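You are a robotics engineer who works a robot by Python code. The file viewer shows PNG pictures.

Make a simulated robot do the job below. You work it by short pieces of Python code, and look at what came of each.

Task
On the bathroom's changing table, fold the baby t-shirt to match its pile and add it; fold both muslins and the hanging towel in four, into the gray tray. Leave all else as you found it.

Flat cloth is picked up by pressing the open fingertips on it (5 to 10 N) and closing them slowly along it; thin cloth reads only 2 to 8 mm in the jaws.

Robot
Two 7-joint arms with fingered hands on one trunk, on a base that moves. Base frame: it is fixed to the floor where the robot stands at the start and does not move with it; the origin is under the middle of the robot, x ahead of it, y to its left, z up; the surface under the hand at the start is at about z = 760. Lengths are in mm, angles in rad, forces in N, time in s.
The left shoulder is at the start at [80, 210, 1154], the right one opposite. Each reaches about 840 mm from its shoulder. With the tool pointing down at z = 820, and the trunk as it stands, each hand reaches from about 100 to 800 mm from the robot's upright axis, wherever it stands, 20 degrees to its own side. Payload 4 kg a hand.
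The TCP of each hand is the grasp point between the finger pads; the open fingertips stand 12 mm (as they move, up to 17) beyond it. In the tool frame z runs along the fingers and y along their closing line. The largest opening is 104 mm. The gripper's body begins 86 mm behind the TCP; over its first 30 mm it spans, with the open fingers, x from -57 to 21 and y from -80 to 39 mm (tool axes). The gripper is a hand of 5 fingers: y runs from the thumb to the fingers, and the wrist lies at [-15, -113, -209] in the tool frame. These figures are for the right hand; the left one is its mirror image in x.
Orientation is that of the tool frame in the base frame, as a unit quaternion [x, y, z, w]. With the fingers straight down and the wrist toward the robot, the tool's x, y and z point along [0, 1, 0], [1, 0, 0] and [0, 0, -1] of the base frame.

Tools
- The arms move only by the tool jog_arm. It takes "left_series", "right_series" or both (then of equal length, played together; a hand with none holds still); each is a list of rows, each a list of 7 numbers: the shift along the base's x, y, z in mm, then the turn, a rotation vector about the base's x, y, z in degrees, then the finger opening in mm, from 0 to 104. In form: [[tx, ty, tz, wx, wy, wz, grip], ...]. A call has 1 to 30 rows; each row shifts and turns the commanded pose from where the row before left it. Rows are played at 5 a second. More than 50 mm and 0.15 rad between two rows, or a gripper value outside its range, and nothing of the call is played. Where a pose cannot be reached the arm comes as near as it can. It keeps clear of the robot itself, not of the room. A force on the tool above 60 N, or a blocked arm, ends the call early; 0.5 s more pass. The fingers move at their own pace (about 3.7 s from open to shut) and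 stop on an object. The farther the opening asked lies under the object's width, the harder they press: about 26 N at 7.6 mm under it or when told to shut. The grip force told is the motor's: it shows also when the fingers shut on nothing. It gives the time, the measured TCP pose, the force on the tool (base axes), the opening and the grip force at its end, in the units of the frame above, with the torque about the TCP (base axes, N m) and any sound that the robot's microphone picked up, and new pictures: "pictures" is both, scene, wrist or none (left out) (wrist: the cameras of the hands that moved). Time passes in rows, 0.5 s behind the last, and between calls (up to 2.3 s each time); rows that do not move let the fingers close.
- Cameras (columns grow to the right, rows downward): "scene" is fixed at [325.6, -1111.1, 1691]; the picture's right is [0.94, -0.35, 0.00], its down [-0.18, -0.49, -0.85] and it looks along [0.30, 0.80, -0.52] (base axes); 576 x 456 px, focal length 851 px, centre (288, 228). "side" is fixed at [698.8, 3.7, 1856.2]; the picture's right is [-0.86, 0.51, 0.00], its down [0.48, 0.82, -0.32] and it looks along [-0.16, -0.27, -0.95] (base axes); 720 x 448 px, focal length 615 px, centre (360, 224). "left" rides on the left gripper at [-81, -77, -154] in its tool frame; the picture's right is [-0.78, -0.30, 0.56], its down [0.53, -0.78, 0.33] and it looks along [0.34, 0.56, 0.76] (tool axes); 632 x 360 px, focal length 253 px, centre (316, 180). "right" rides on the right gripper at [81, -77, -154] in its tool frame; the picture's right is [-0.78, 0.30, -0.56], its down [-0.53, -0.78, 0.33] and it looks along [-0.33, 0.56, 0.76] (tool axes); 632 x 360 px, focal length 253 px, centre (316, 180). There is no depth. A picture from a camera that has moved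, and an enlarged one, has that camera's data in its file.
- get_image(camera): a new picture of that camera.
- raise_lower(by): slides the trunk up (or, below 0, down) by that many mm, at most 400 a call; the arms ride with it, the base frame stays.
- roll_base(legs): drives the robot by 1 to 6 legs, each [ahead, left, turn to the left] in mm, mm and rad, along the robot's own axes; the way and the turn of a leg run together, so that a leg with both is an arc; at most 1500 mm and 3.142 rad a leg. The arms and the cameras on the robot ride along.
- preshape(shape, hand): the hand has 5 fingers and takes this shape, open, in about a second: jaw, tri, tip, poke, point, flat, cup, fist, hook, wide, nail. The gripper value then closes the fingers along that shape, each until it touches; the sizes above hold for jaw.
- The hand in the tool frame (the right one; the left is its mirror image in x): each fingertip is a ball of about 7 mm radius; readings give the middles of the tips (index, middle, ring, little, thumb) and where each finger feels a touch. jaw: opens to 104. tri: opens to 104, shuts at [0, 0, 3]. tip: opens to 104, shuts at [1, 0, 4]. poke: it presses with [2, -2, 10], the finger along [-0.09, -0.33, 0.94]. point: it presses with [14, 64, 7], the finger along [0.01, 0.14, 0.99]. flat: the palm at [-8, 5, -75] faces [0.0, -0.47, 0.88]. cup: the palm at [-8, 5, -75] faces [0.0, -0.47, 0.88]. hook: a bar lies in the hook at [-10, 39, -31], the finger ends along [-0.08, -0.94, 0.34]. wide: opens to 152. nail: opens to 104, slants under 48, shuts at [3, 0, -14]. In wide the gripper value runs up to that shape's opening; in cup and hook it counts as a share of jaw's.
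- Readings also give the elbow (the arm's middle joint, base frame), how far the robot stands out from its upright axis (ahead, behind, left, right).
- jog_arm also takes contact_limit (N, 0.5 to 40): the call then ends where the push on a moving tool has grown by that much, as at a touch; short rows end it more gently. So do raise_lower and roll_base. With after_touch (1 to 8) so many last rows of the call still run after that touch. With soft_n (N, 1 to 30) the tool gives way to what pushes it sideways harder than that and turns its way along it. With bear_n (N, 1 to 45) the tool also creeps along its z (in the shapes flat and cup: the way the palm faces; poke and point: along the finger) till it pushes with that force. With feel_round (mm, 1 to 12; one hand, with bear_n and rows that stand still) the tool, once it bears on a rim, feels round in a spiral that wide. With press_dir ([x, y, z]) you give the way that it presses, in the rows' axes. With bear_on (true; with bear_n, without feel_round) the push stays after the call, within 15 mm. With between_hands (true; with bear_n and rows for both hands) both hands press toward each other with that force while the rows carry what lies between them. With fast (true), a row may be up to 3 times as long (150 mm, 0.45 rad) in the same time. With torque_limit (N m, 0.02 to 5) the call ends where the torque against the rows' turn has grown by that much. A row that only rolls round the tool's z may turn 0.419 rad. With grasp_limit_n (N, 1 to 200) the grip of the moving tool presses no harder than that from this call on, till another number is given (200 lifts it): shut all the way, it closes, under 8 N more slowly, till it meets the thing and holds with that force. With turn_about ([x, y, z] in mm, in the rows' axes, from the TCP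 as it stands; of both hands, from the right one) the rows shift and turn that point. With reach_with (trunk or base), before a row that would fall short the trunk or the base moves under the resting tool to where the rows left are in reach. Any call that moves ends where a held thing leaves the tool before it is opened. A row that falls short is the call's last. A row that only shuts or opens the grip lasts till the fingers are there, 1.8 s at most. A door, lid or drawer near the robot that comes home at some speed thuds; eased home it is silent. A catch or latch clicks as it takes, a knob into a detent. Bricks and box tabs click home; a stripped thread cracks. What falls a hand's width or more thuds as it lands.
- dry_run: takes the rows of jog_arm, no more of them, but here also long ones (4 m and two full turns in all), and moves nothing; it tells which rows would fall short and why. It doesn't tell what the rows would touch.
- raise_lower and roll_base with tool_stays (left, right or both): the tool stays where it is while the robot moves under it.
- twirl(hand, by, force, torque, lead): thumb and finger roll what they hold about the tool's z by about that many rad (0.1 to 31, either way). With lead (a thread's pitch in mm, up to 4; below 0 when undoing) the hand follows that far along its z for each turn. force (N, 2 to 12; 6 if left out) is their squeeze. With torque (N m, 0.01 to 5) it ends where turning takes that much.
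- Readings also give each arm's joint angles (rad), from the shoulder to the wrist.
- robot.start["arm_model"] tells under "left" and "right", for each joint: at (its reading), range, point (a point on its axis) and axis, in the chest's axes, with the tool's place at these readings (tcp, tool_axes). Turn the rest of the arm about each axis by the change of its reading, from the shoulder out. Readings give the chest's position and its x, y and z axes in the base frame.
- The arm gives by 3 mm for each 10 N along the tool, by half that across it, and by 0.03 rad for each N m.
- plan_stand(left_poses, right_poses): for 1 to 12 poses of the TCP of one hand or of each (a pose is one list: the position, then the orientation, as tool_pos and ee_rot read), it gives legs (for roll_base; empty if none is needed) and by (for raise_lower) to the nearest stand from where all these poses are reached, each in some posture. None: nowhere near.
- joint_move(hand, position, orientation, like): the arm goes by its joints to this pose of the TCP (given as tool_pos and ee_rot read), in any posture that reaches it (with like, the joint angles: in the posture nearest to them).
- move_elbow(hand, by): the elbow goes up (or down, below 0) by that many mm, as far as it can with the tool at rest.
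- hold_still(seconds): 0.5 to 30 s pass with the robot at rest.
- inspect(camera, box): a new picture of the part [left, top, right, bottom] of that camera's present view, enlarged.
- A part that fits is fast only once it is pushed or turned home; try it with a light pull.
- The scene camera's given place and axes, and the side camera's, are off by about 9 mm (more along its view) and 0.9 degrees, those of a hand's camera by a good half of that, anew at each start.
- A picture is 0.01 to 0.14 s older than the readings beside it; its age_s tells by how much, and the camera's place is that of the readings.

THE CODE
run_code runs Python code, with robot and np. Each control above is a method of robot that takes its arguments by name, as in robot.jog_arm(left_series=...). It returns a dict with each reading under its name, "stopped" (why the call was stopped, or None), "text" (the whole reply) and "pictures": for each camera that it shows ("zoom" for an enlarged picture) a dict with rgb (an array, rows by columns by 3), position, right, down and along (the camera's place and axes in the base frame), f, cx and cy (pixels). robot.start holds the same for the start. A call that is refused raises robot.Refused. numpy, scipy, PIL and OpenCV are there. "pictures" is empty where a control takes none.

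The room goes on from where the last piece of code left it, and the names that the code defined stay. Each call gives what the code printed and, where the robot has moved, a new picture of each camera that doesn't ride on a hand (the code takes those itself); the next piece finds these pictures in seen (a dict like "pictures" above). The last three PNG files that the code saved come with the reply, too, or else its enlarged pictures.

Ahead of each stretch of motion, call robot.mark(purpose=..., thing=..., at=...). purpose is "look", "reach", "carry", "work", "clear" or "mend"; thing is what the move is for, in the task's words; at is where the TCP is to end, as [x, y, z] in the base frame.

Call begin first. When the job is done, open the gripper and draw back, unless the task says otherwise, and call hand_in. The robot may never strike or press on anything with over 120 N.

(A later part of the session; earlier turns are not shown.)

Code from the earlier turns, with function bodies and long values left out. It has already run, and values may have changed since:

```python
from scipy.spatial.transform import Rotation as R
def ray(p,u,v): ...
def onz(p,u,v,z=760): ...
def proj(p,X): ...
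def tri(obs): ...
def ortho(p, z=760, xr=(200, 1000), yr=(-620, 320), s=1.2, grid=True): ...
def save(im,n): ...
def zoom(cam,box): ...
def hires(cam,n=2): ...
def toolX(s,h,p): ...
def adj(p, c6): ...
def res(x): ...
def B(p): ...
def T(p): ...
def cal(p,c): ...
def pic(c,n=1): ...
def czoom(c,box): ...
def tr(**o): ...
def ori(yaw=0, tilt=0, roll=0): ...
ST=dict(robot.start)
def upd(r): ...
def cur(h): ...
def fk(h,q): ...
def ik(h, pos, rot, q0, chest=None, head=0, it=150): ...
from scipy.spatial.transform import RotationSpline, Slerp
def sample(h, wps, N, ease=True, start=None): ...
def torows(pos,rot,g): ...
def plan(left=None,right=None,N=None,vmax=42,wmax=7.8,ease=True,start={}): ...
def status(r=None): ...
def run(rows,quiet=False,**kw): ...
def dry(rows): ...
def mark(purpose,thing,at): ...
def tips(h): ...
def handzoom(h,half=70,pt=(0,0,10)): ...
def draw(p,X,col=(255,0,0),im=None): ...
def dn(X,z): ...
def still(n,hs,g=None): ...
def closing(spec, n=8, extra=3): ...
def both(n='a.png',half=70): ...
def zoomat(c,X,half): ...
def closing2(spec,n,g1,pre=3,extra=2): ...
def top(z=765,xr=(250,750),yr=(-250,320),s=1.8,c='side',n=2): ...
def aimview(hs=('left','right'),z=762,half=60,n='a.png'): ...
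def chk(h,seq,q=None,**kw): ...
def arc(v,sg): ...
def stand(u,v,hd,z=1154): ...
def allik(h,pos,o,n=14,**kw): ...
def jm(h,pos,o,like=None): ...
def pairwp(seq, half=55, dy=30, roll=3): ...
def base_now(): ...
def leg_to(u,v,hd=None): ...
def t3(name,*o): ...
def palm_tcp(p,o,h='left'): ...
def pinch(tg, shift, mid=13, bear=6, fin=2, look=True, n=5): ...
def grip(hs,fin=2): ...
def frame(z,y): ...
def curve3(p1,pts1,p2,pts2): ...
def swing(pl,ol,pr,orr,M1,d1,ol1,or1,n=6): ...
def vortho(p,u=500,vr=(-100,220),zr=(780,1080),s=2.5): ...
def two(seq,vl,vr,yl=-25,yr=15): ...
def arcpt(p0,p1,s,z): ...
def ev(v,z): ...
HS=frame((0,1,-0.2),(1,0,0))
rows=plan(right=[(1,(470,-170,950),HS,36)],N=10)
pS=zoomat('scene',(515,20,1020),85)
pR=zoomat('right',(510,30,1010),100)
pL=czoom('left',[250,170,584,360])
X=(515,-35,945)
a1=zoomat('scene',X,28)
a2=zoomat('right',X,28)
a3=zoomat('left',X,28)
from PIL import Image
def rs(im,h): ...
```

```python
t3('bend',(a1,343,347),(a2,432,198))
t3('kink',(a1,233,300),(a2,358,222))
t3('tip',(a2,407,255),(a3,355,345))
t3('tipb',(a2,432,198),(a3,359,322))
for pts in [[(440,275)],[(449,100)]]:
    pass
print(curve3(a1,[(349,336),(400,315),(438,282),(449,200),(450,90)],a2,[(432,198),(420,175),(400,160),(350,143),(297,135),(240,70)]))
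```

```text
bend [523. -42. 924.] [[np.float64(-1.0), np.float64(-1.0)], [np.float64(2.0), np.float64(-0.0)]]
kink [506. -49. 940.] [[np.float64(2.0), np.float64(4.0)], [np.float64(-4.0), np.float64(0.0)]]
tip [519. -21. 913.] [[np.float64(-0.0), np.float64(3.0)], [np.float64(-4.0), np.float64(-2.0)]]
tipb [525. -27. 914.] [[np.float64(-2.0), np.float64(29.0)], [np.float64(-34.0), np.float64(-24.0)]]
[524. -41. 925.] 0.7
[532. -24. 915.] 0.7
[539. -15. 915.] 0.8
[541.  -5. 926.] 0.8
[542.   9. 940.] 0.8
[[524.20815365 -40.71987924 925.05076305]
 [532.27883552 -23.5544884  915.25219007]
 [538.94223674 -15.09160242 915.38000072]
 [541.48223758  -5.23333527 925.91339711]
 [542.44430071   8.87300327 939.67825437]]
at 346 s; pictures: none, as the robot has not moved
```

```python
def hs(head,pitch,hand='right'):
    a=np.radians(head);p=np.radians(pitch)
    z=(np.cos(a)*np.cos(p),np.sin(a)*np.cos(p),np.sin(p))
    b=a-np.pi/2 if hand=='right' else a+np.pi/2
    return frame(z,(np.cos(b),np.sin(b),0))
G=np.array([531,-24,930.]);o=hs(64,12)
chk('right',[(G-o.apply([0,0,60]),o),(G,o)],ST['right_joint angles'],**stand(8,8,0,1119))
rows=plan(right=[(0.6,G-o.apply([0,0,70]),o,40),(1,G-o.apply([0,0,6]),o,40)],N=9)
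dry(rows)
mark('reach','yellow muslin',G)
r=run(rows)
print(tips('right').round(0))
save(handzoom('right',60)['rgb'],'a.png');save(zoomat('scene',G,40)['rgb'],'b.png')
```

```text
right [505.27249887 -76.7491944  917.52529855] [ 0.79 -0.22 -0.62  1.78  1.68 -0.65 -0.04] err 0.0 m 0.79 [  21. -152.  830.] [ 315. -208.  859.]
right [531. -24. 930.] [ 0.72 -0.09 -0.84  1.73  1.71 -0.36 -0.03] err 0.0 m 0.84 [  46. -185.  822.] [ 341. -155.  872.]
10 rows: every row is in reach
right fingertips at the last pose, as now bent (base frame): [[527.0, -168.0, 936.0], [529.0, -165.0, 920.0], [529.0, -166.0, 902.0], [525.0, -174.0, 885.0], [488.0, -135.0, 930.0]]
  right joints allow a turn about the tool's z of: [0.0, 0.0]
left [ 510.    21.  1130.2] y [ 0.54 -0.65  0.53] z [ 0.34 -0.41 -0.85] F [-0.9 -0.4 -0.3] w 6.2 gf 11.7 q [ 0.28  1.12 -0.43  1.87  1.   -1.52  0.05] elb [339. 296. 972.]
right [527.8 -29.1 928.7] y [ 0.9  -0.44 -0.  ] z [0.43 0.88 0.21] F [-0.5  0.9  1.3] w 38.5 gf 0.1 q [ 0.76 -0.14 -0.84  1.76  1.68 -0.4  -0.03] elb [  39. -176.  823.]
[[552. -38. 936.]
 [555. -35. 919.]
 [554. -35. 902.]
 [553. -45. 884.]
 [503. -14. 929.]]
at 348 s; pictures: scene, side, a.png, b.png
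```

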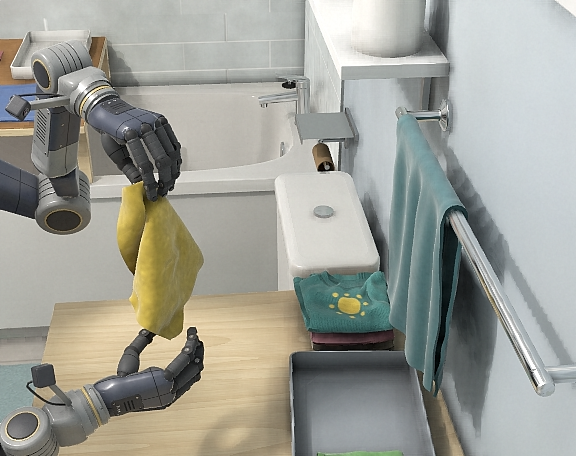

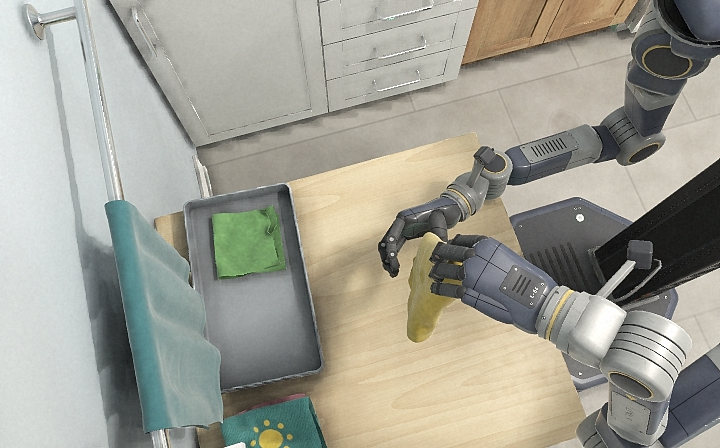

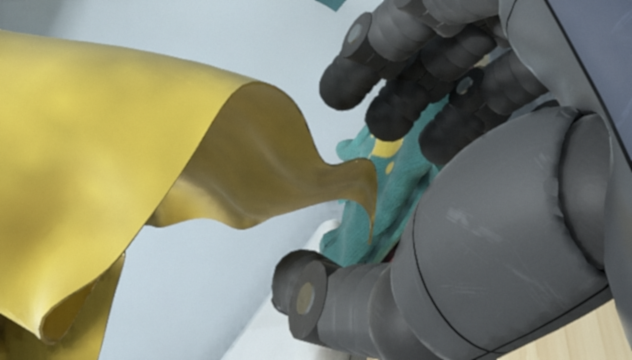

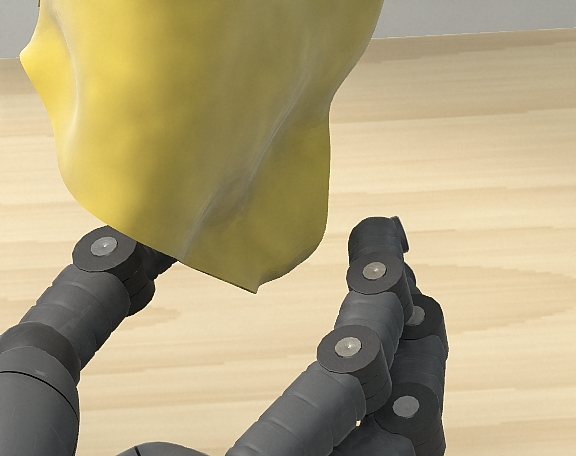

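```python
rows=plan(right=[(0.6,(531,-25,930),None,14),(1,(531,-25,930),None,2)],N=8,ease=False)
rows['right']+=[[0,0,0,0,0,0,2.]]*2
r=run(rows)
print(ST['right_fingertips'])
save(handzoom('right',50)['rgb'],'a.png');save(zoomat('scene',G,40)['rgb'],'b.png')
```

```text
left_mean force: [-1.01, -0.24, -0.35]
  right_mean force: [-0.58, 1.27, 1.32]
  right joints allow a turn about the tool's z of: [0.0, 0.0]
left [ 510.1   21.1 1130.2] y [ 0.54 -0.65  0.53] z [ 0.34 -0.41 -0.85] F [-0.9 -0.5 -0.3] w 6.2 gf 11.6 q [ 0.28  1.12 -0.43  1.87  1.   -1.52  0.05] elb [339. 296. 972.]
right [531.  -25.6 930.7] y [ 0.9  -0.44 -0.  ] z [0.43 0.88 0.21] F [-0.8  0.9  1.1] w 1.3 gf 12.4 q [ 0.76 -0.12 -0.86  1.75  1.68 -0.38 -0.02] elb [  43. -181.  822.]
[[5.5, 6.7, 5.3], [-10.4, 6.6, 3.2], [-28.4, 2.9, 0.6], [-43.2, 4.6, -12.1], [0.1, -3.1, 0.2]]
at 353 s; pictures: scene, side, a.png, b.png
```

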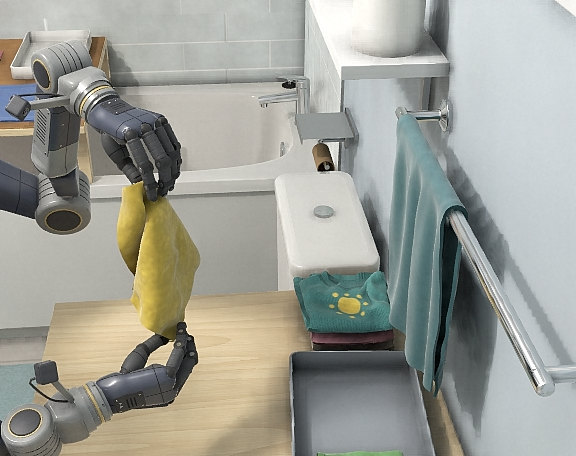

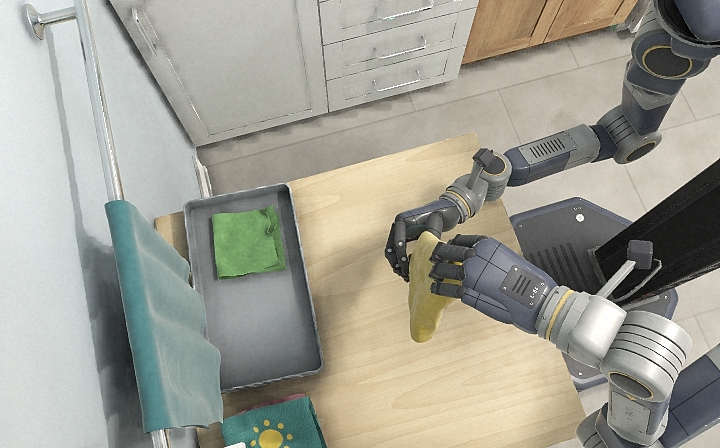

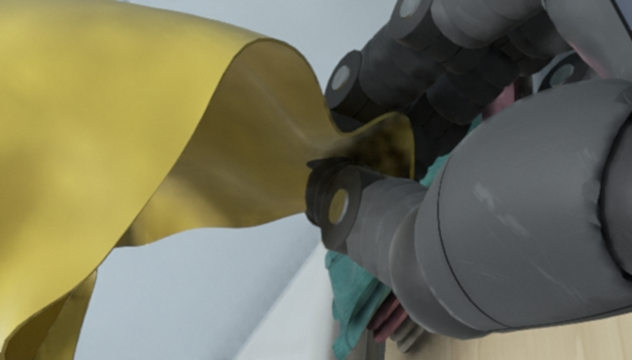

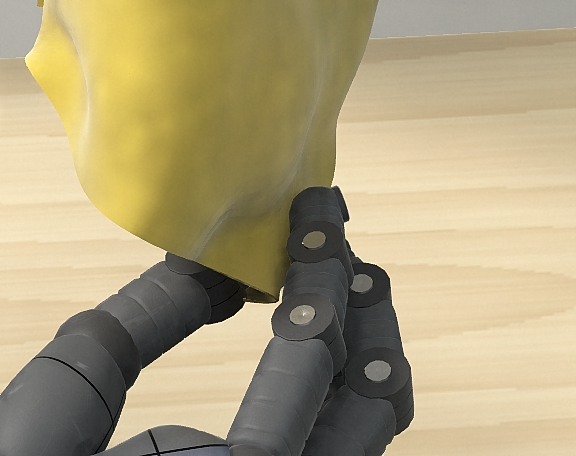

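```python
mark('work','yellow muslin',(505,-50,1150))
o1=ori(30,32);o0=cur('right')[1];S=Slerp([0,1],R.concatenate([o0,o1]))
rows=plan(right=[(0.35,(525,-95,1005),S(0.4),None),(0.7,(512,-88,1090),S(0.8),None),(1,(505,-50,1150),o1,None)],
          left=[(0.35,(510,78,1092),ori(-52,32),None),(0.7,(507,102,1055),ori(-55,32),None),(1,(505,95,1025),ori(-58,32),None)],N=13)
dry(rows)
r=run(rows)
pS=zoomat('scene',(510,20,1000),130)
save(pS['rgb'],'a.png');save(np.vstack([pic('left')['rgb'],pic('right')['rgb']]),'c.png')
```

```text
20 rows: every row is in reach
left fingertips at the last pose, as now bent (base frame): [[510.0, -41.0, 1027.0], [526.0, -35.0, 1027.0], [539.0, -24.0, 1028.0], [553.0, -15.0, 1039.0], [510.0, -26.0, 1022.0]]
right fingertips at the last pose, as now bent (base frame): [[485.0, -161.0, 1151.0], [489.0, -178.0, 1152.0], [488.0, -196.0, 1152.0], [488.0, -211.0, 1163.0], [477.0, -170.0, 1148.0]]
  left joints allow a turn about the tool's z of: [2.967, -1.571]
  right joints allow a turn about the tool's z of: [1.222, -2.443]
left [ 504.3   93.5 1025.1] y [ 0.45 -0.72  0.53] z [ 0.28 -0.45 -0.85] F [-0.2  0.6  0.4] w 6.2 gf 12.1 q [ 0.48  0.74 -0.37  1.88  1.22 -1.52 -0.43] elb [253. 311. 886.]
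right [ 505.6  -50.2 1150.6] y [0.74 0.42 0.52] z [ 0.45  0.26 -0.85] F [-0.2 -0.7 -0.3] w 1.5 gf 12.4 q [ 0.55  1.37 -0.71  2.01  0.92 -1.49  0.56] elb [ 330. -366. 1046.]
at 359 s; pictures: scene, side, a.png, c.png
```

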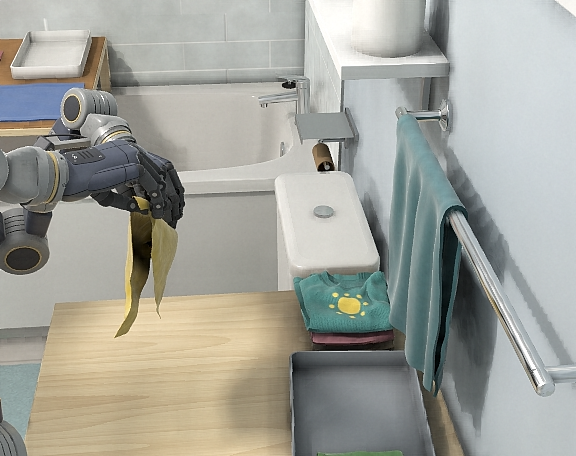

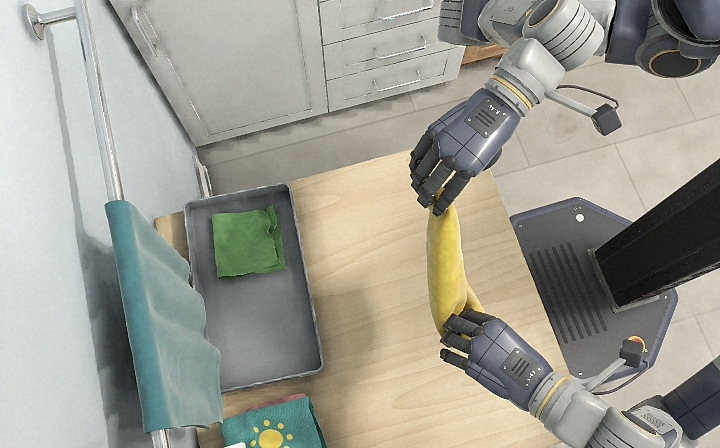

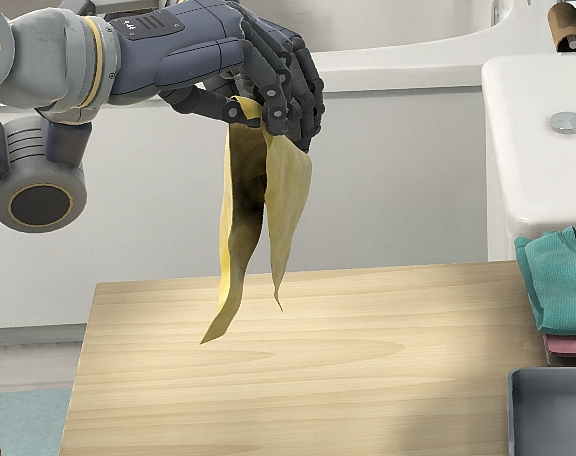

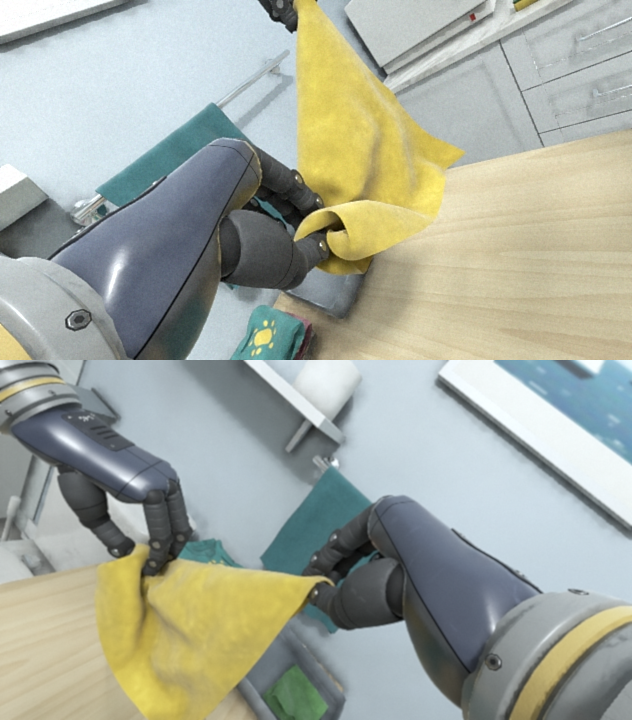

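```python
mark('clear','yellow muslin',(420,130,950))
oL=hs(-50,-5,'left')
rows=plan(left=[(0.3,(503,92,1022),ori(-58,28),30),(0.6,(470,150,1010),ori(-45,35),40),(1,(420,130,950),oL,40)],N=12)
dry(rows)
r=run(rows)
r=upd(robot.hold_still(seconds=1))
pS=zoomat('scene',(505,-50,980),130)
save(pS['rgb'],'a.png');save(np.vstack([pic('left')['rgb'],pic('right')['rgb']]),'c.png')
```

```text
40 rows: every row is in reach
left fingertips at the last pose, as now bent (base frame): [[450.0, 27.0, 956.0], [449.0, 28.0, 939.0], [442.0, 31.0, 923.0], [438.0, 44.0, 908.0], [436.0, 24.0, 951.0]]
  left joints allow a turn about the tool's z of: [0.0, 0.0]
left [419.1 129.7 950.1] y [0.76 0.65 0.  ] z [ 0.64 -0.76 -0.09] F [-0.6 -0.5  1. ] w 40.2 gf 0.1 q [ 0.4  -0.63 -0.23  2.34  1.   -0.5   0.4 ] elb [-89. 146. 888.]
right [ 505.4  -50.8 1150.5] y [0.74 0.42 0.52] z [ 0.45  0.26 -0.85] F [ 0.1 -0.6  0. ] w 1.5 gf 12.4 q [ 0.55  1.37 -0.71  2.01  0.92 -1.49  0.56] elb [ 330. -366. 1045.]
at 369 s; pictures: scene, side, a.png, c.png
```

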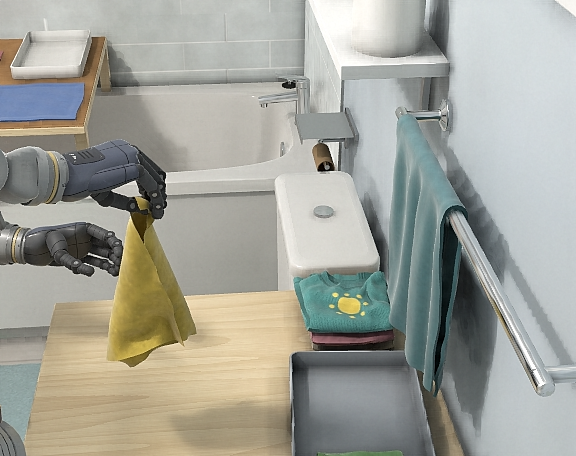

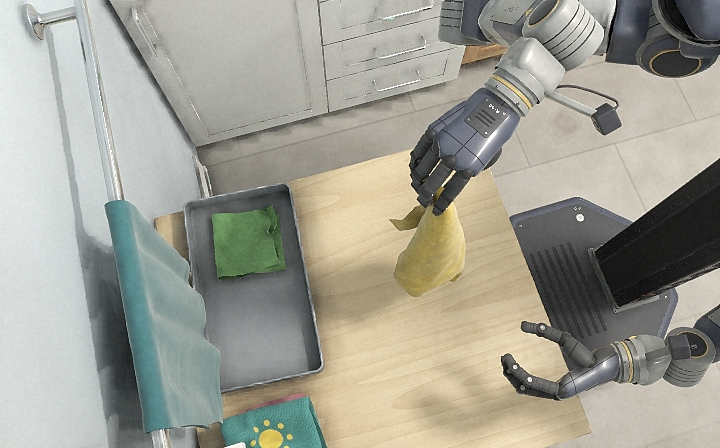

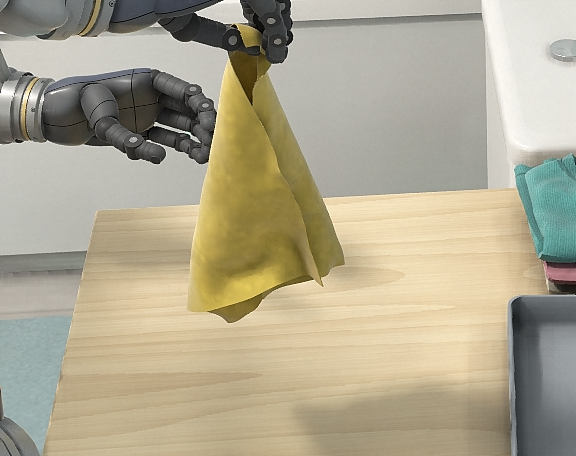

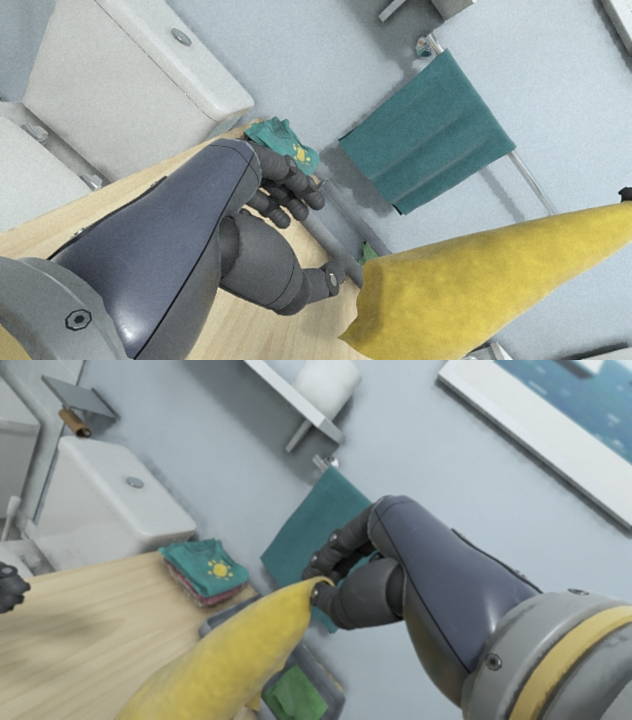

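```python
b1=zoomat('scene',(540,-90,950),50);b2=zoomat('side',(540,-90,950),40)
save(b1['rgb'],'a.png');save(b2['rgb'],'b.png')
print(robot.start['arm_model']['left'] if isinstance(robot.start['arm_model']['left'],list) else {k:v for k,v in robot.start['arm_model']['left'].items()})
```

```text
{'at': [-0.9245, 1.70327, 0.55728, 1.4666, -1.23133, -2.01341, -0.36512], 'range': [[-1.8675, 1.8675], [-1.15192, 2.16421], [-2.56563, 2.56563], [0.03491, 2.56563], [-2.86234, 2.86234], [-2.00713, 2.00713], [-3.00197, 3.00197]], 'point': [[76.8, 211.8, 70.0], [77.0, 211.7, 0.0], [130.7, 140.5, 12.1], [249.0, -33.8, 23.6], [277.4, 14.0, 104.4], [361.6, 80.3, 278.0], [404.0, 80.2, 222.3]], 'axis': [[-0.0026, 0.0015, 1.0], [-0.7983, -0.6023, -0.0012], [-0.5966, 0.7911, -0.1349], [-0.7209, -0.4545, 0.5231], [-0.4127, -0.3248, -0.851], [0.2848, -0.9334, 0.2182], [-0.6051, 0.0014, 0.7961]], 'slides': [False, False, False, False, False, False, False], 'tcp': [476.0, 64.9, 69.3], 'tool_axes': [[-0.0007, 1.0, -0.0023], [1.0, 0.0007, 0.0042], [0.0042, -0.0023, -1.0]]}
at 369 s; pictures: a.png, b.png
```

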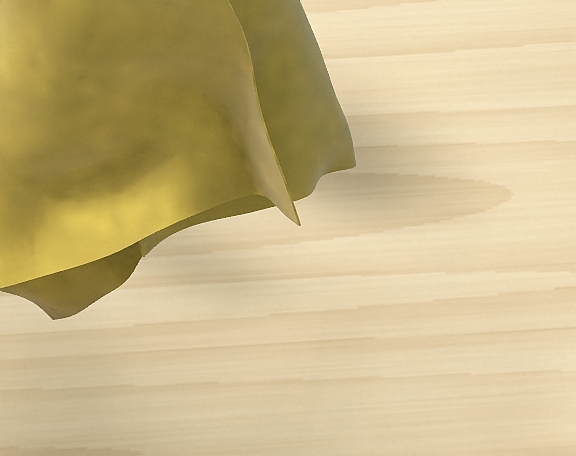

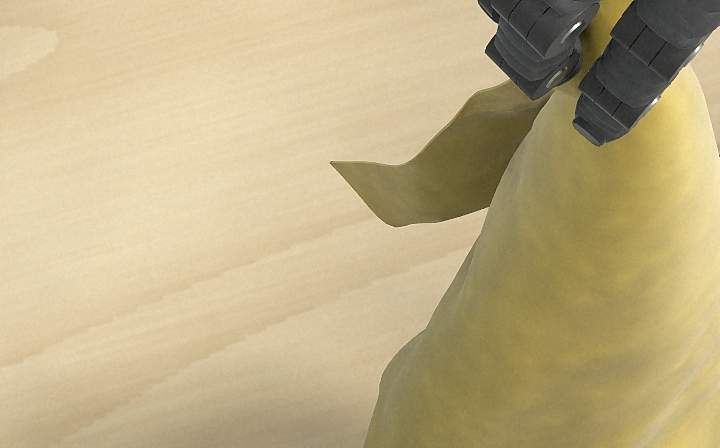

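```python
t3('tip',(b1,300,225),(b2,331,162))
E1=curve3(b1,[(285,185),(268,135),(255,80),(240,25)],b2,[(331,162),(370,163),(400,165),(420,152),(450,122),(475,93),(508,82)])
E2=curve3(b1,[(285,213),(265,198),(240,198),(200,213)],b2,[(331,162),(360,198),(385,224),(400,226),(440,222),(488,208)])
pr,orr=cur('right')
for th in (60,75,90):
    Rz=R.from_euler('z',th,degrees=True)
    print(th)
    chk('right',[((505,-50,1150),ori(30+th,15))],ST['right_joint angles'],**stand(8,8,0,1119))
    tip=np.array([505,-50,0])+Rz.apply([565-505,-100+50,915])
    print(tip)
    chk('left',[(tip,hs(-95,0,'left')),(tip,hs(-110,0,'left'))],ST['left_joint angles'],**stand(8,8,0,1119))
```

```text
tip [ 544. -105.  963.] [[np.float64(-0.0), np.float64(0.0)], [np.float64(-0.0), np.float64(0.0)]]
[ 541. -100.  975.] 0.5
[536. -94. 988.] 0.5
[ 534.  -88. 1004.] 0.6
[ 530.  -84. 1021.] 0.6
[540. -96. 960.] 0.5
[534. -85. 958.] 0.5
[526. -83. 957.] 0.6
[514. -84. 952.] 0.5
60
right (505, -50, 1150) [ 0.48  1.62 -0.8   1.16  1.98 -1.65 -0.68] err 0.0 m 0.36 [ 345. -352. 1121.] [ 520. -214. 1323.]
[578.30127019 -23.03847577 915.        ]
left [578.30127019 -23.03847577 915.        ] [ 0.02  0.42 -0.12  1.29  1.51 -0.92  0.18] err 0.0 m 1.08 [191. 224. 838.] [483. 195. 900.]
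left [578.30127019 -23.03847577 915.        ] [ 0.01  0.62 -0.05  1.    1.58 -1.24  0.06] err 0.0 m 0.76 [245. 222. 864.] [543. 212. 900.]
75
right (505, -50, 1150) [ 0.38  1.67 -0.84  0.93  2.09 -1.82 -0.95] err 0.0 m 0.19 [ 358. -325. 1138.] [ 562. -204. 1323.]
[568.82543402  -4.98540268 915.        ]
left [568.82543402  -4.98540268 915.        ] [ 0.09  0.39 -0.15  1.34  1.52 -0.97  0.19] err 0.0 m 1.04 [181. 231. 834.] [474. 213. 900.]
left [568.82543402  -4.98540268 915.        ] [ 0.09  0.59 -0.12  1.05  1.61 -1.26  0.07] err 0.0 m 0.74 [236. 236. 859.] [534. 230. 900.]
90
right (505, -50, 1150) [ 0.25  1.75 -0.92  0.67  2.18 -2.01 -1.21] err 2.2 m 0.0 [ 369. -290. 1163.] [ 600. -184. 1323.]
[555.  10. 915.]
left [555.  10. 915.] [ 0.16  0.35 -0.18  1.39  1.52 -1.    0.2 ] err 0.0 m 1.01 [168. 236. 830.] [460. 228. 900.]
left [555.  10. 915.] [ 0.18  0.55 -0.2   1.12  1.65 -1.27  0.09] err 0.0 m 0.73 [223. 248. 853.] [520. 245. 900.]
at 369 s; pictures: none, as the robot has not moved
```

```python
mark('reach','yellow muslin',(580,70,972))
oL=hs(-108,0,'left')
rows=plan(right=[(1,(495,-50,1150),ori(100,12),None)],
          left=[(0.55,(520,125,965),hs(-85,-2,'left'),40),(1,(578,70,972),oL,40)],N=12)
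dry(rows)
r=run(rows)
r=upd(robot.hold_still(seconds=1))
b1=zoomat('scene',(540,-30,980),70);b2=zoomat('side',(540,-30,980),55);b3=zoomat('left',(540,-30,975),70)
save(b1['rgb'],'a.png');save(b2['rgb'],'b.png');save(np.vstack([b3['rgb'],pic('right')['rgb']]),'c.png')
```

```text
12 rows: every row is in reach
left fingertips at the last pose, as now bent (base frame): [[599.0, -87.0, 978.0], [599.0, -87.0, 961.0], [601.0, -84.0, 944.0], [609.0, -74.0, 929.0], [553.0, -57.0, 972.0]]
right fingertips at the last pose, as now bent (base frame): [[463.0, -158.0, 1148.0], [480.0, -159.0, 1149.0], [497.0, -166.0, 1151.0], [512.0, -167.0, 1163.0], [470.0, -168.0, 1149.0]]
  left joints allow a turn about the tool's z of: [1.222, -1.92]
  right joints allow a turn about the tool's z of: [1.745, -0.524]
left [578.1  69.7 972.4] y [ 0.95 -0.31 -0.01] z [-0.31 -0.95 -0.  ] F [-0.5  0.9 -1.2] w 40.2 gf 0.1 q [ 0.28  0.65 -0.14  1.17  1.61 -1.39  0.25] elb [249. 265. 868.]
right [ 495.   -50.4 1150.4] y [-0.17  0.96  0.21] z [-0.03  0.21 -0.98] F [-0.4 -0.1  0.1] w 1.5 gf 11.8 q [ 0.35  1.6  -0.65  1.09  1.89 -1.86 -0.75] elb [ 366. -318. 1110.]
at 374 s; pictures: scene, side, a.png, b.png, c.png
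```

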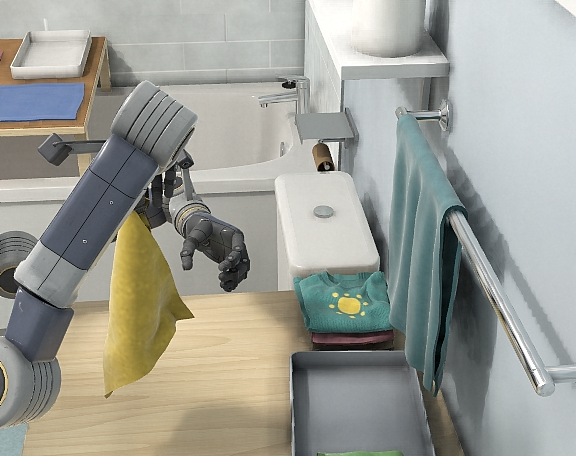

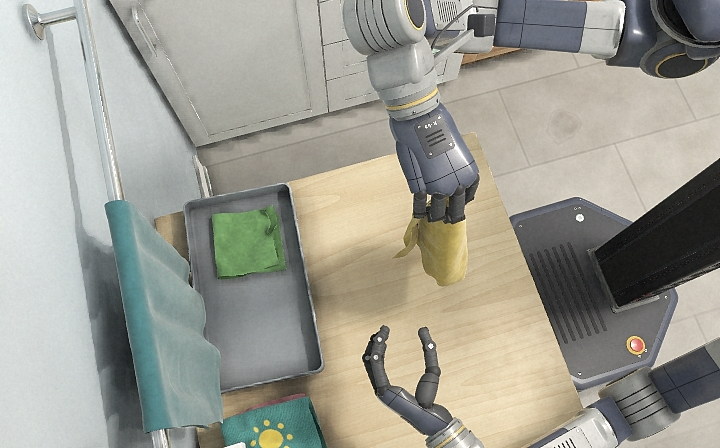

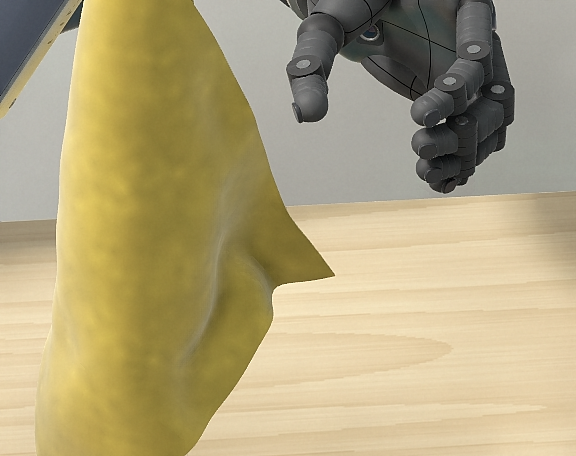

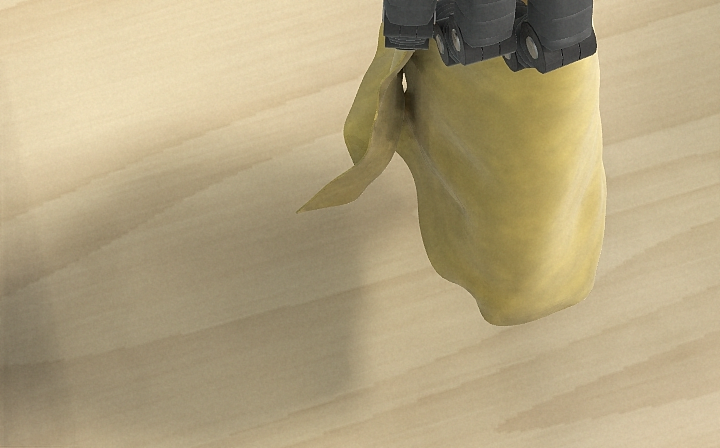

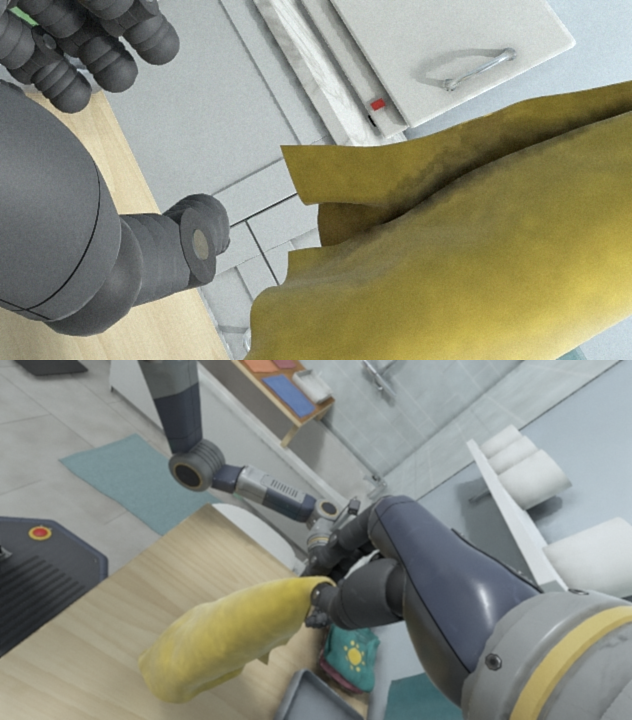

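```python
t3('tip',(b1,335,275),(b2,297,212),(b3,281,146))
E1=curve3(b1,[(315,243),(290,210),(272,168),(255,120)],b3,[(281,146),(340,147),(385,147),(430,134),(520,103)])
E2=curve3(b1,[(300,281),(275,288)],b3,[(281,146),(292,178),(302,203),(320,204)])
t3('k',(b2,360,197),(b3,302,203))
t3('farcorner',(b2,397,152),(b3,289,251))
```

```text
tip [559. -45. 964.] [[np.float64(-1.0), np.float64(0.0)], [np.float64(0.0), np.float64(0.0)], [np.float64(-0.0), np.float64(-1.0)]]
[551. -40. 979.] 0.3
[542. -41. 998.] 0.2
[ 536.  -43. 1021.] 0.2
[ 531.  -53. 1052.] 0.4
[544. -44. 962.] 0.2
[533. -45. 960.] 0.2
k [534. -44. 960.] [[np.float64(1.0), np.float64(-0.0)], [np.float64(-0.0), np.float64(-1.0)]]
farcorner [514. -63. 938.] [[np.float64(-5.0), np.float64(1.0)], [np.float64(3.0), np.float64(4.0)]]
at 374 s; pictures: none, as the robot has not moved
```

```python
G=np.array([540,-41,973.]);o=hs(-132,0,'left')
rows=plan(left=[(0.55,G-o.apply([0,0,50])+o.apply([0,4,0]),o,42),(1,G+o.apply([0,2,-2]),o,42)],N=7)
dry(rows)
mark('reach','yellow muslin',G)
r=run(rows)
print(tips('left').round(0))
save(handzoom('left',60)['rgb'],'a.png');save(zoomat('scene',G,40)['rgb'],'b.png');save(zoomat('side',G,35)['rgb'],'c.png')
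```

```text
7 rows: every row is in reach
left fingertips at the last pose, as now bent (base frame): [[529.0, -193.0, 979.0], [529.0, -193.0, 962.0], [532.0, -192.0, 945.0], [544.0, -186.0, 930.0], [499.0, -147.0, 972.0]]
  left joints allow a turn about the tool's z of: [0.698, -1.571]
left [543.1 -40.9 972.5] y [ 0.74 -0.67  0.01] z [-0.67 -0.74 -0.  ] F [-0.3  0.5 -1.4] w 41.9 gf 0.0 q [ 0.04  0.86 -0.22  0.83  1.74 -1.54  0.1 ] elb [303. 231. 908.]
right [ 495.3  -50.3 1150.3] y [-0.17  0.96  0.21] z [-0.03  0.21 -0.98] F [0.2 1.3 0.1] w 1.5 gf 11.8 q [ 0.35  1.6  -0.65  1.09  1.88 -1.85 -0.75] elb [ 366. -318. 1111.]
[[561. -63. 979.]
 [561. -62. 961.]
 [563. -61. 945.]
 [574. -52. 931.]
 [519. -23. 972.]]
at 376 s; pictures: scene, side, a.png, b.png, c.png
```

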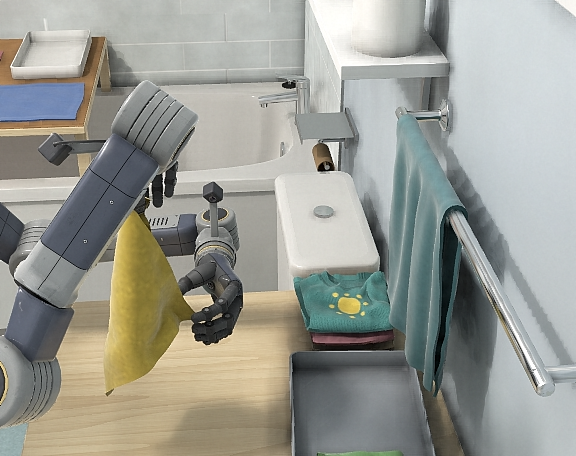

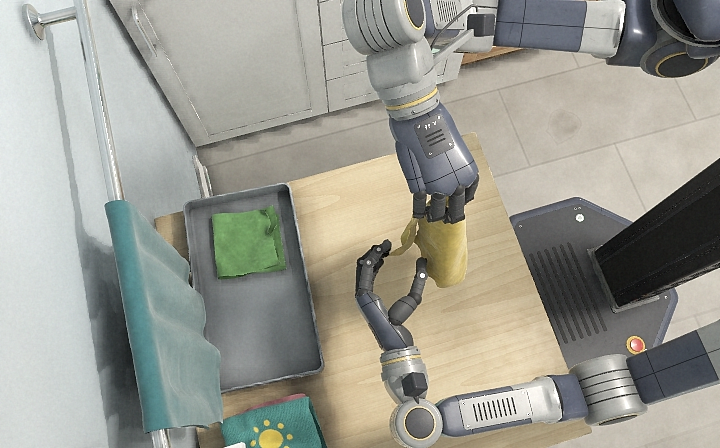

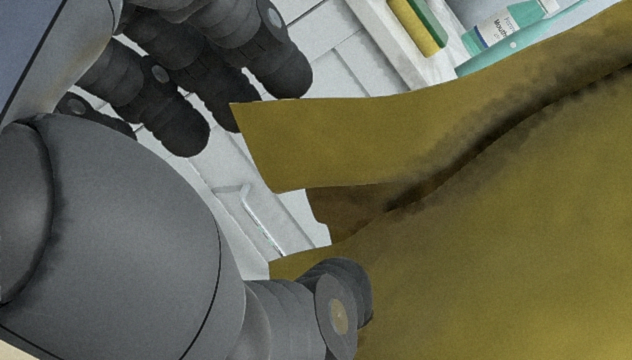

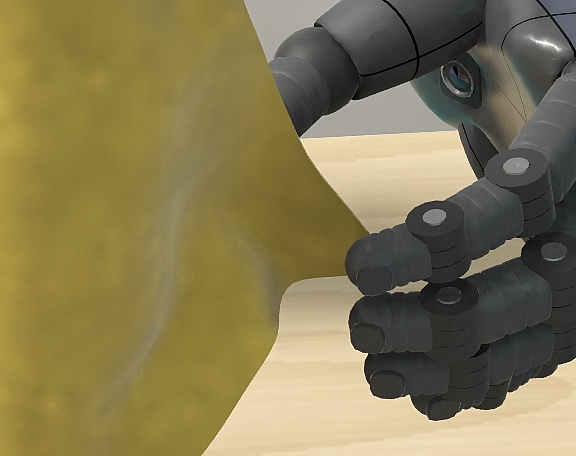

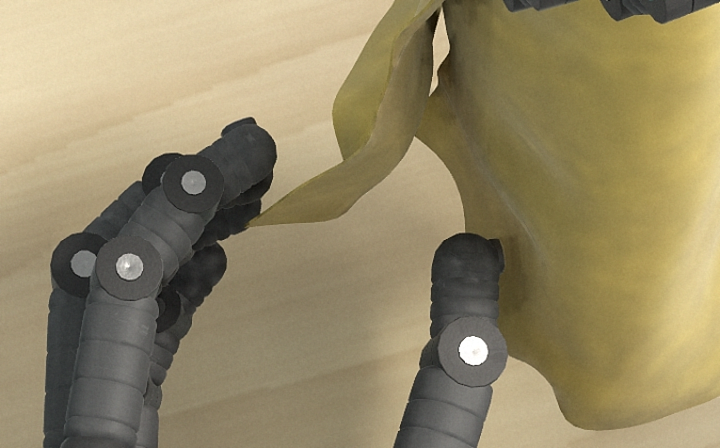

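```python
rows=plan(left=[(0.65,(539,-43,973),None,14),(1,(539,-43,973),None,2)],N=8,ease=False)
rows['left']+=[[0,0,0,0,0,0,2.]]*2
r=run(rows)
print(ST['left_fingertips'])
save(handzoom('left',50)['rgb'],'a.png');save(zoomat('side',G,35)['rgb'],'b.png')
chk('left',[((560,95,1060),ori(-20,25)),((430,95,790),ori(-15,25))],ST['left_joint angles'],**stand(8,8,0,1119))
chk('right',[((560,-95,1060),ori(20,25)),((430,-95,790),ori(15,25))],ST['right_joint angles'],**stand(8,8,0,1119))
```

```text
left_mean force: [0.11, 1.25, -0.92]
  right_mean force: [0.4, 1.11, 0.1]
  left joints allow a turn about the tool's z of: [0.873, -1.571]
left [538.8 -42.7 973.2] y [ 0.74 -0.67  0.01] z [-0.67 -0.74 -0.  ] F [-0.2  1.2 -0.9] w 7.4 gf 12.2 q [ 0.04  0.84 -0.22  0.86  1.74 -1.53  0.11] elb [300. 230. 905.]
right [ 495.2  -50.2 1150.4] y [-0.17  0.96  0.21] z [-0.03  0.21 -0.98] F [0.4 1.3 0. ] w 1.5 gf 11.7 q [ 0.35  1.6  -0.65  1.09  1.88 -1.86 -0.75] elb [ 366. -318. 1111.]
[[-6.1, 8.1, 2.9], [11.3, 7.4, 1.9], [27.9, 5.8, 0.6], [43.1, 8.5, -11.9], [0.0, -2.2, -0.1]]
left (560, 95, 1060) [ 0.72  1.42 -1.12  1.91  0.83 -1.23  0.75] err 0.0 m 0.66 [ 296.  427. 1065.] [ 385.  175. 1202.]
left (430, 95, 790) [ 1.15  0.91 -2.25  2.13 -0.39 -1.03  1.38] err 0.0 m 0.31 [171. 449. 945.] [249. 159. 932.]
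right (560, -95, 1060) [ 0.78  1.4  -1.11  1.92  0.87 -1.21  0.7 ] err 0.0 m 0.65 [ 282. -420. 1061.] [ 385. -175. 1202.]
right (430, -95, 790) [ 1.21  0.97 -2.28  2.14 -0.39 -0.97  1.41] err 0.0 m 0.28 [ 160. -445.  961.] [ 249. -159.  932.]
at 381 s; pictures: scene, side, a.png, b.png
```

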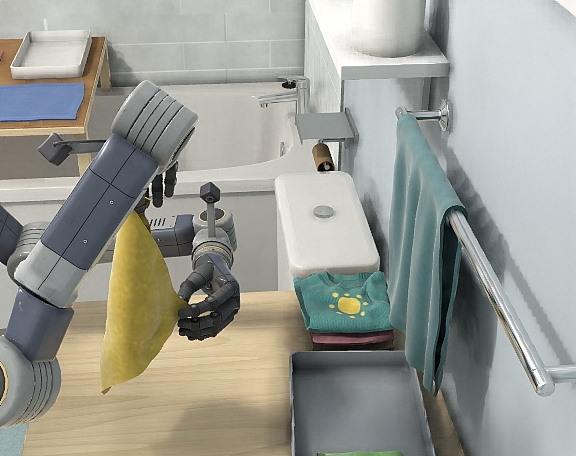

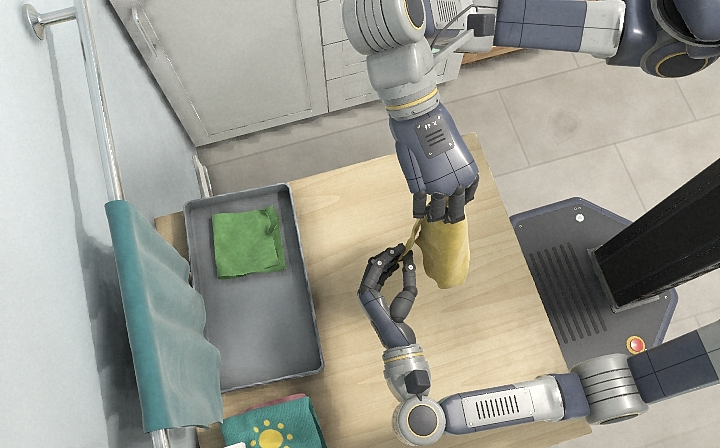

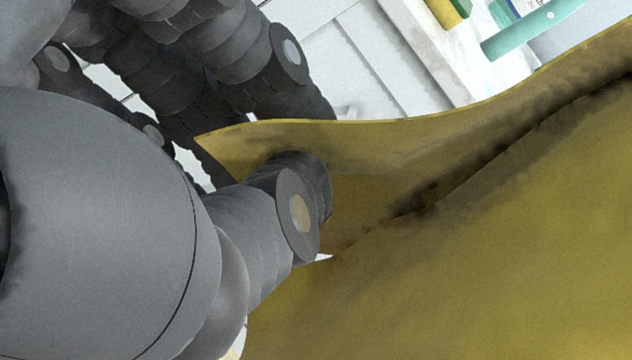

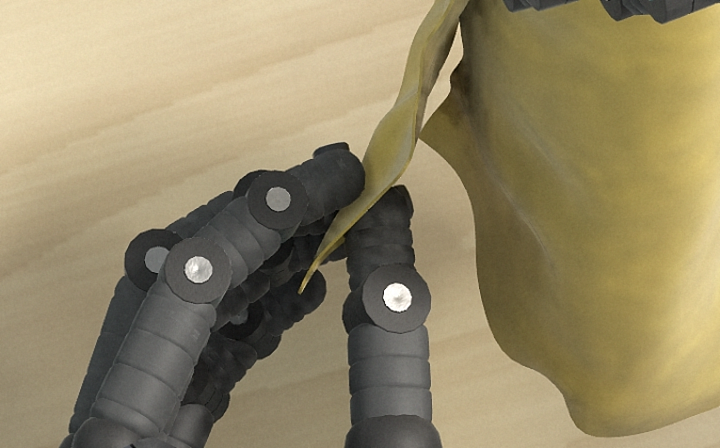

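```python
S0=stand(8,8,0,1119)
print('right')
seq=[((495,-50,1150),ori(100,12)),((470,-40,1130),ori(130,-8)),((440,-20,1100),ori(165,-20)),((410,0,1060),ori(200,-25)),((400,150,1000),ori(200,-25)),((380,300,950),ori(200,-25)),((400,100,800),ori(200,-25)),((400,0,790),ori(200,-25)),((400,-150,800),ori(200,-25)),((400,-250,950),ori(200,-25))]
chk('right',seq,ST['right_joint angles'],**S0)
print('left')
seq=[(cur('left')),((580,-20,1010),R.from_matrix(Slerp([0,1],R.concatenate([cur('left')[1],ori(-95,5)]))(0.5).as_matrix())),((595,0,1060),ori(-95,5)),((585,150,1000),ori(-95,5)),((565,300,950),ori(-95,5)),((585,100,800),ori(-95,5)),((585,0,790),ori(-95,-10)),((585,-150,800),ori(-95,-15)),((560,-250,950),ori(-95,10))]
chk('left',seq,ST['left_joint angles'],**S0)
```

```text
right
right (495, -50, 1150) [ 0.43  1.68 -0.85  1.05  2.06 -1.76 -0.83] err 0.0 m 0.25 [ 351. -338. 1139.] [ 537. -199. 1331.]
right (470, -40, 1130) [ 0.25  1.88 -1.15  0.93  2.15 -1.99 -1.25] err 0.0 m 0.01 [ 360. -288. 1204.] [ 535.  -94. 1353.]
right (440, -20, 1100) [ 0.18  1.96 -1.32  1.13  2.16 -2.01 -1.69] err 0.4 m 0.0 [ 357. -268. 1229.] [ 478.  -14. 1335.]
right (410, 0, 1060) [ 0.17  1.93 -1.34  1.38  2.08 -1.97 -2.12] err 0.0 m 0.04 [ 360. -266. 1221.] [ 418.   19. 1298.]
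right (400, 150, 1000) [-0.33  1.79 -1.48  1.02  1.9  -1.87 -2.08] err 0.0 m 0.14 [ 369. -124. 1183.] [ 408.  169. 1238.]
right (380, 300, 950) [-1.09  1.72 -0.99  0.03  1.11 -1.82 -2.48] err 90.1 m 0.0 [ 237.   57. 1153.] [ 349.  330. 1213.]
right (400, 100, 800) [-0.14  1.4  -1.64  1.26  1.62 -1.55 -2.09] err 0.0 m 0.45 [ 381. -178. 1071.] [ 408.  119. 1038.]
right (400, 0, 790) [ 0.19  1.4  -1.73  1.55  1.59 -1.51 -2.13] err 0.0 m 0.49 [ 372. -276. 1074.] [ 408.   19. 1028.]
right (400, -150, 800) [ 0.69  1.48 -1.81  1.8   1.57 -1.51 -2.37] err 0.0 m 0.5 [ 303. -406. 1097.] [ 408. -131. 1038.]
right (400, -250, 950) [ 1.03  1.77 -1.46  1.84  1.89 -1.81 -2.66] err 0.0 m 0.2 [ 218. -464. 1177.] [ 408. -231. 1188.]
left
left [538.78050898 -42.66208089 973.2       ] [ 0.06  0.87 -0.3   0.81  1.8  -1.51  0.08] err 0.0 m 0.5 [303. 239. 912.] [595. 189. 958.]
left (580, -20, 1010) [-0.02  1.45 -0.46  0.25  1.63 -1.75 -0.67] err 0.0 m 0.21 [ 381.  221. 1066.] [ 674.  173. 1115.]
left (595, 0, 1060) [ 0.08  1.64 -0.91  0.6   1.72 -1.67 -1.04] err 0.0 m 0.34 [ 383.  258. 1128.] [ 621.  130. 1259.]
left (585, 150, 1000) [ 0.47  1.52 -1.07  0.81  1.9  -1.7  -1.23] err 0.0 m 0.31 [ 344.  371. 1096.] [ 611.  279. 1199.]
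left (565, 300, 950) [ 0.72  1.49 -1.19  0.71  1.97 -1.81 -1.56] err 0.0 m 0.2 [ 297.  430. 1087.] [ 591.  429. 1149.]
left (585, 100, 800) [ 0.37  1.13 -1.06  0.78  1.63 -1.44 -1.41] err 0.0 m 0.57 [329. 332. 984.] [611. 229. 999.]
left (585, 0, 790) [ 0.04  1.21 -1.11  0.69  1.42 -1.36 -1.14] err 0.0 m 0.65 [ 362.  249. 1006.] [ 606.   74. 1016.]
left (585, -150, 800) [-0.64  1.53 -0.71  0.03  1.12 -1.21 -1.32] err 203.1 m 0.0 [ 333.   52. 1092.] [ 563. -142. 1103.]
left (560, -250, 950) [-0.56  1.56 -0.36  0.07  1.1  -1.26 -1.17] err 0.0 m 0.04 [ 343.   67. 1099.] [ 588. -104. 1136.]
at 381 s; pictures: none, as the robot has not moved
```

```python
mark('work','yellow muslin',(597,0,1045))
SL=Slerp([0,1],R.concatenate([cur('left')[1],ori(-95,5)]))
Rw=[(0.3,(467,-36,1128),ori(130,-14),None),(0.62,(436,-14,1092),ori(166,-30),None),(1,(408,0,1045),ori(200,-34),None)]
Lw=[(0.3,(568,-30,982),SL(0.3),None),(0.62,(590,-12,1005),SL(0.65),None),(1,(595,0,1045),SL(1),None)]
rows=plan(left=Lw,right=Rw,N=16)
print(len(rows['left']));d_=dry(rows)
```

```text
21
21 rows: every row is in reach
left fingertips at the last pose, as now bent (base frame): [[569.0, -148.0, 1043.0], [586.0, -152.0, 1043.0], [603.0, -155.0, 1044.0], [616.0, -162.0, 1057.0], [579.0, -139.0, 1044.0]]
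right fingertips at the last pose, as now bent (base frame): [[394.0, -103.0, 1038.0], [390.0, -85.0, 1038.0], [391.0, -69.0, 1044.0], [381.0, -55.0, 1052.0], [397.0, -93.0, 1046.0]]
at 381 s; pictures: scene, side
```

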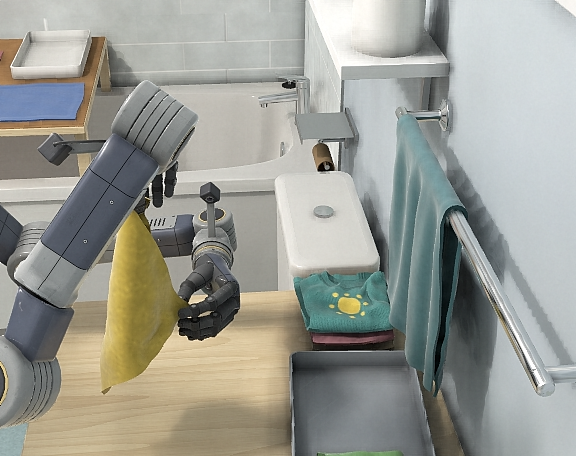

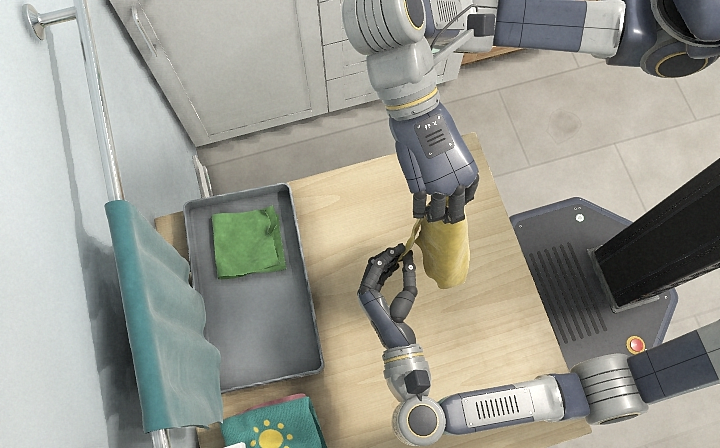

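```python
r=run(rows)
r=upd(robot.hold_still(seconds=0.5))
pS=zoomat('scene',(500,0,940),130)
save(pS['rgb'],'a.png');save(np.vstack([pic('left')['rgb'],pic('right')['rgb']]),'c.png')
```

```text
left joints allow a turn about the tool's z of: [0.349, -2.793]
  right joints allow a turn about the tool's z of: [3.665, -0.524]
left [5.9500e+02 3.0000e-01 1.0447e+03] y [-0.09 -0.99  0.09] z [-0.01 -0.09 -1.  ] F [-1.7 -0.4 -0.9] w 6.6 gf 12.1 q [ 0.02  1.51 -0.55  0.69  1.36 -1.78 -1.02] elb [ 388.  233. 1082.]
right [4.0800e+02 6.0000e-01 1.0451e+03] y [-0.78 -0.28 -0.56] z [ 0.53  0.19 -0.83] F [-0.9 -0.7  0. ] w 1.7 gf 11.7 q [ 0.21  1.88 -1.26  1.58  1.94 -1.88 -2.01] elb [ 366. -283. 1204.]
at 386 s; pictures: scene, side, a.png, c.png
```

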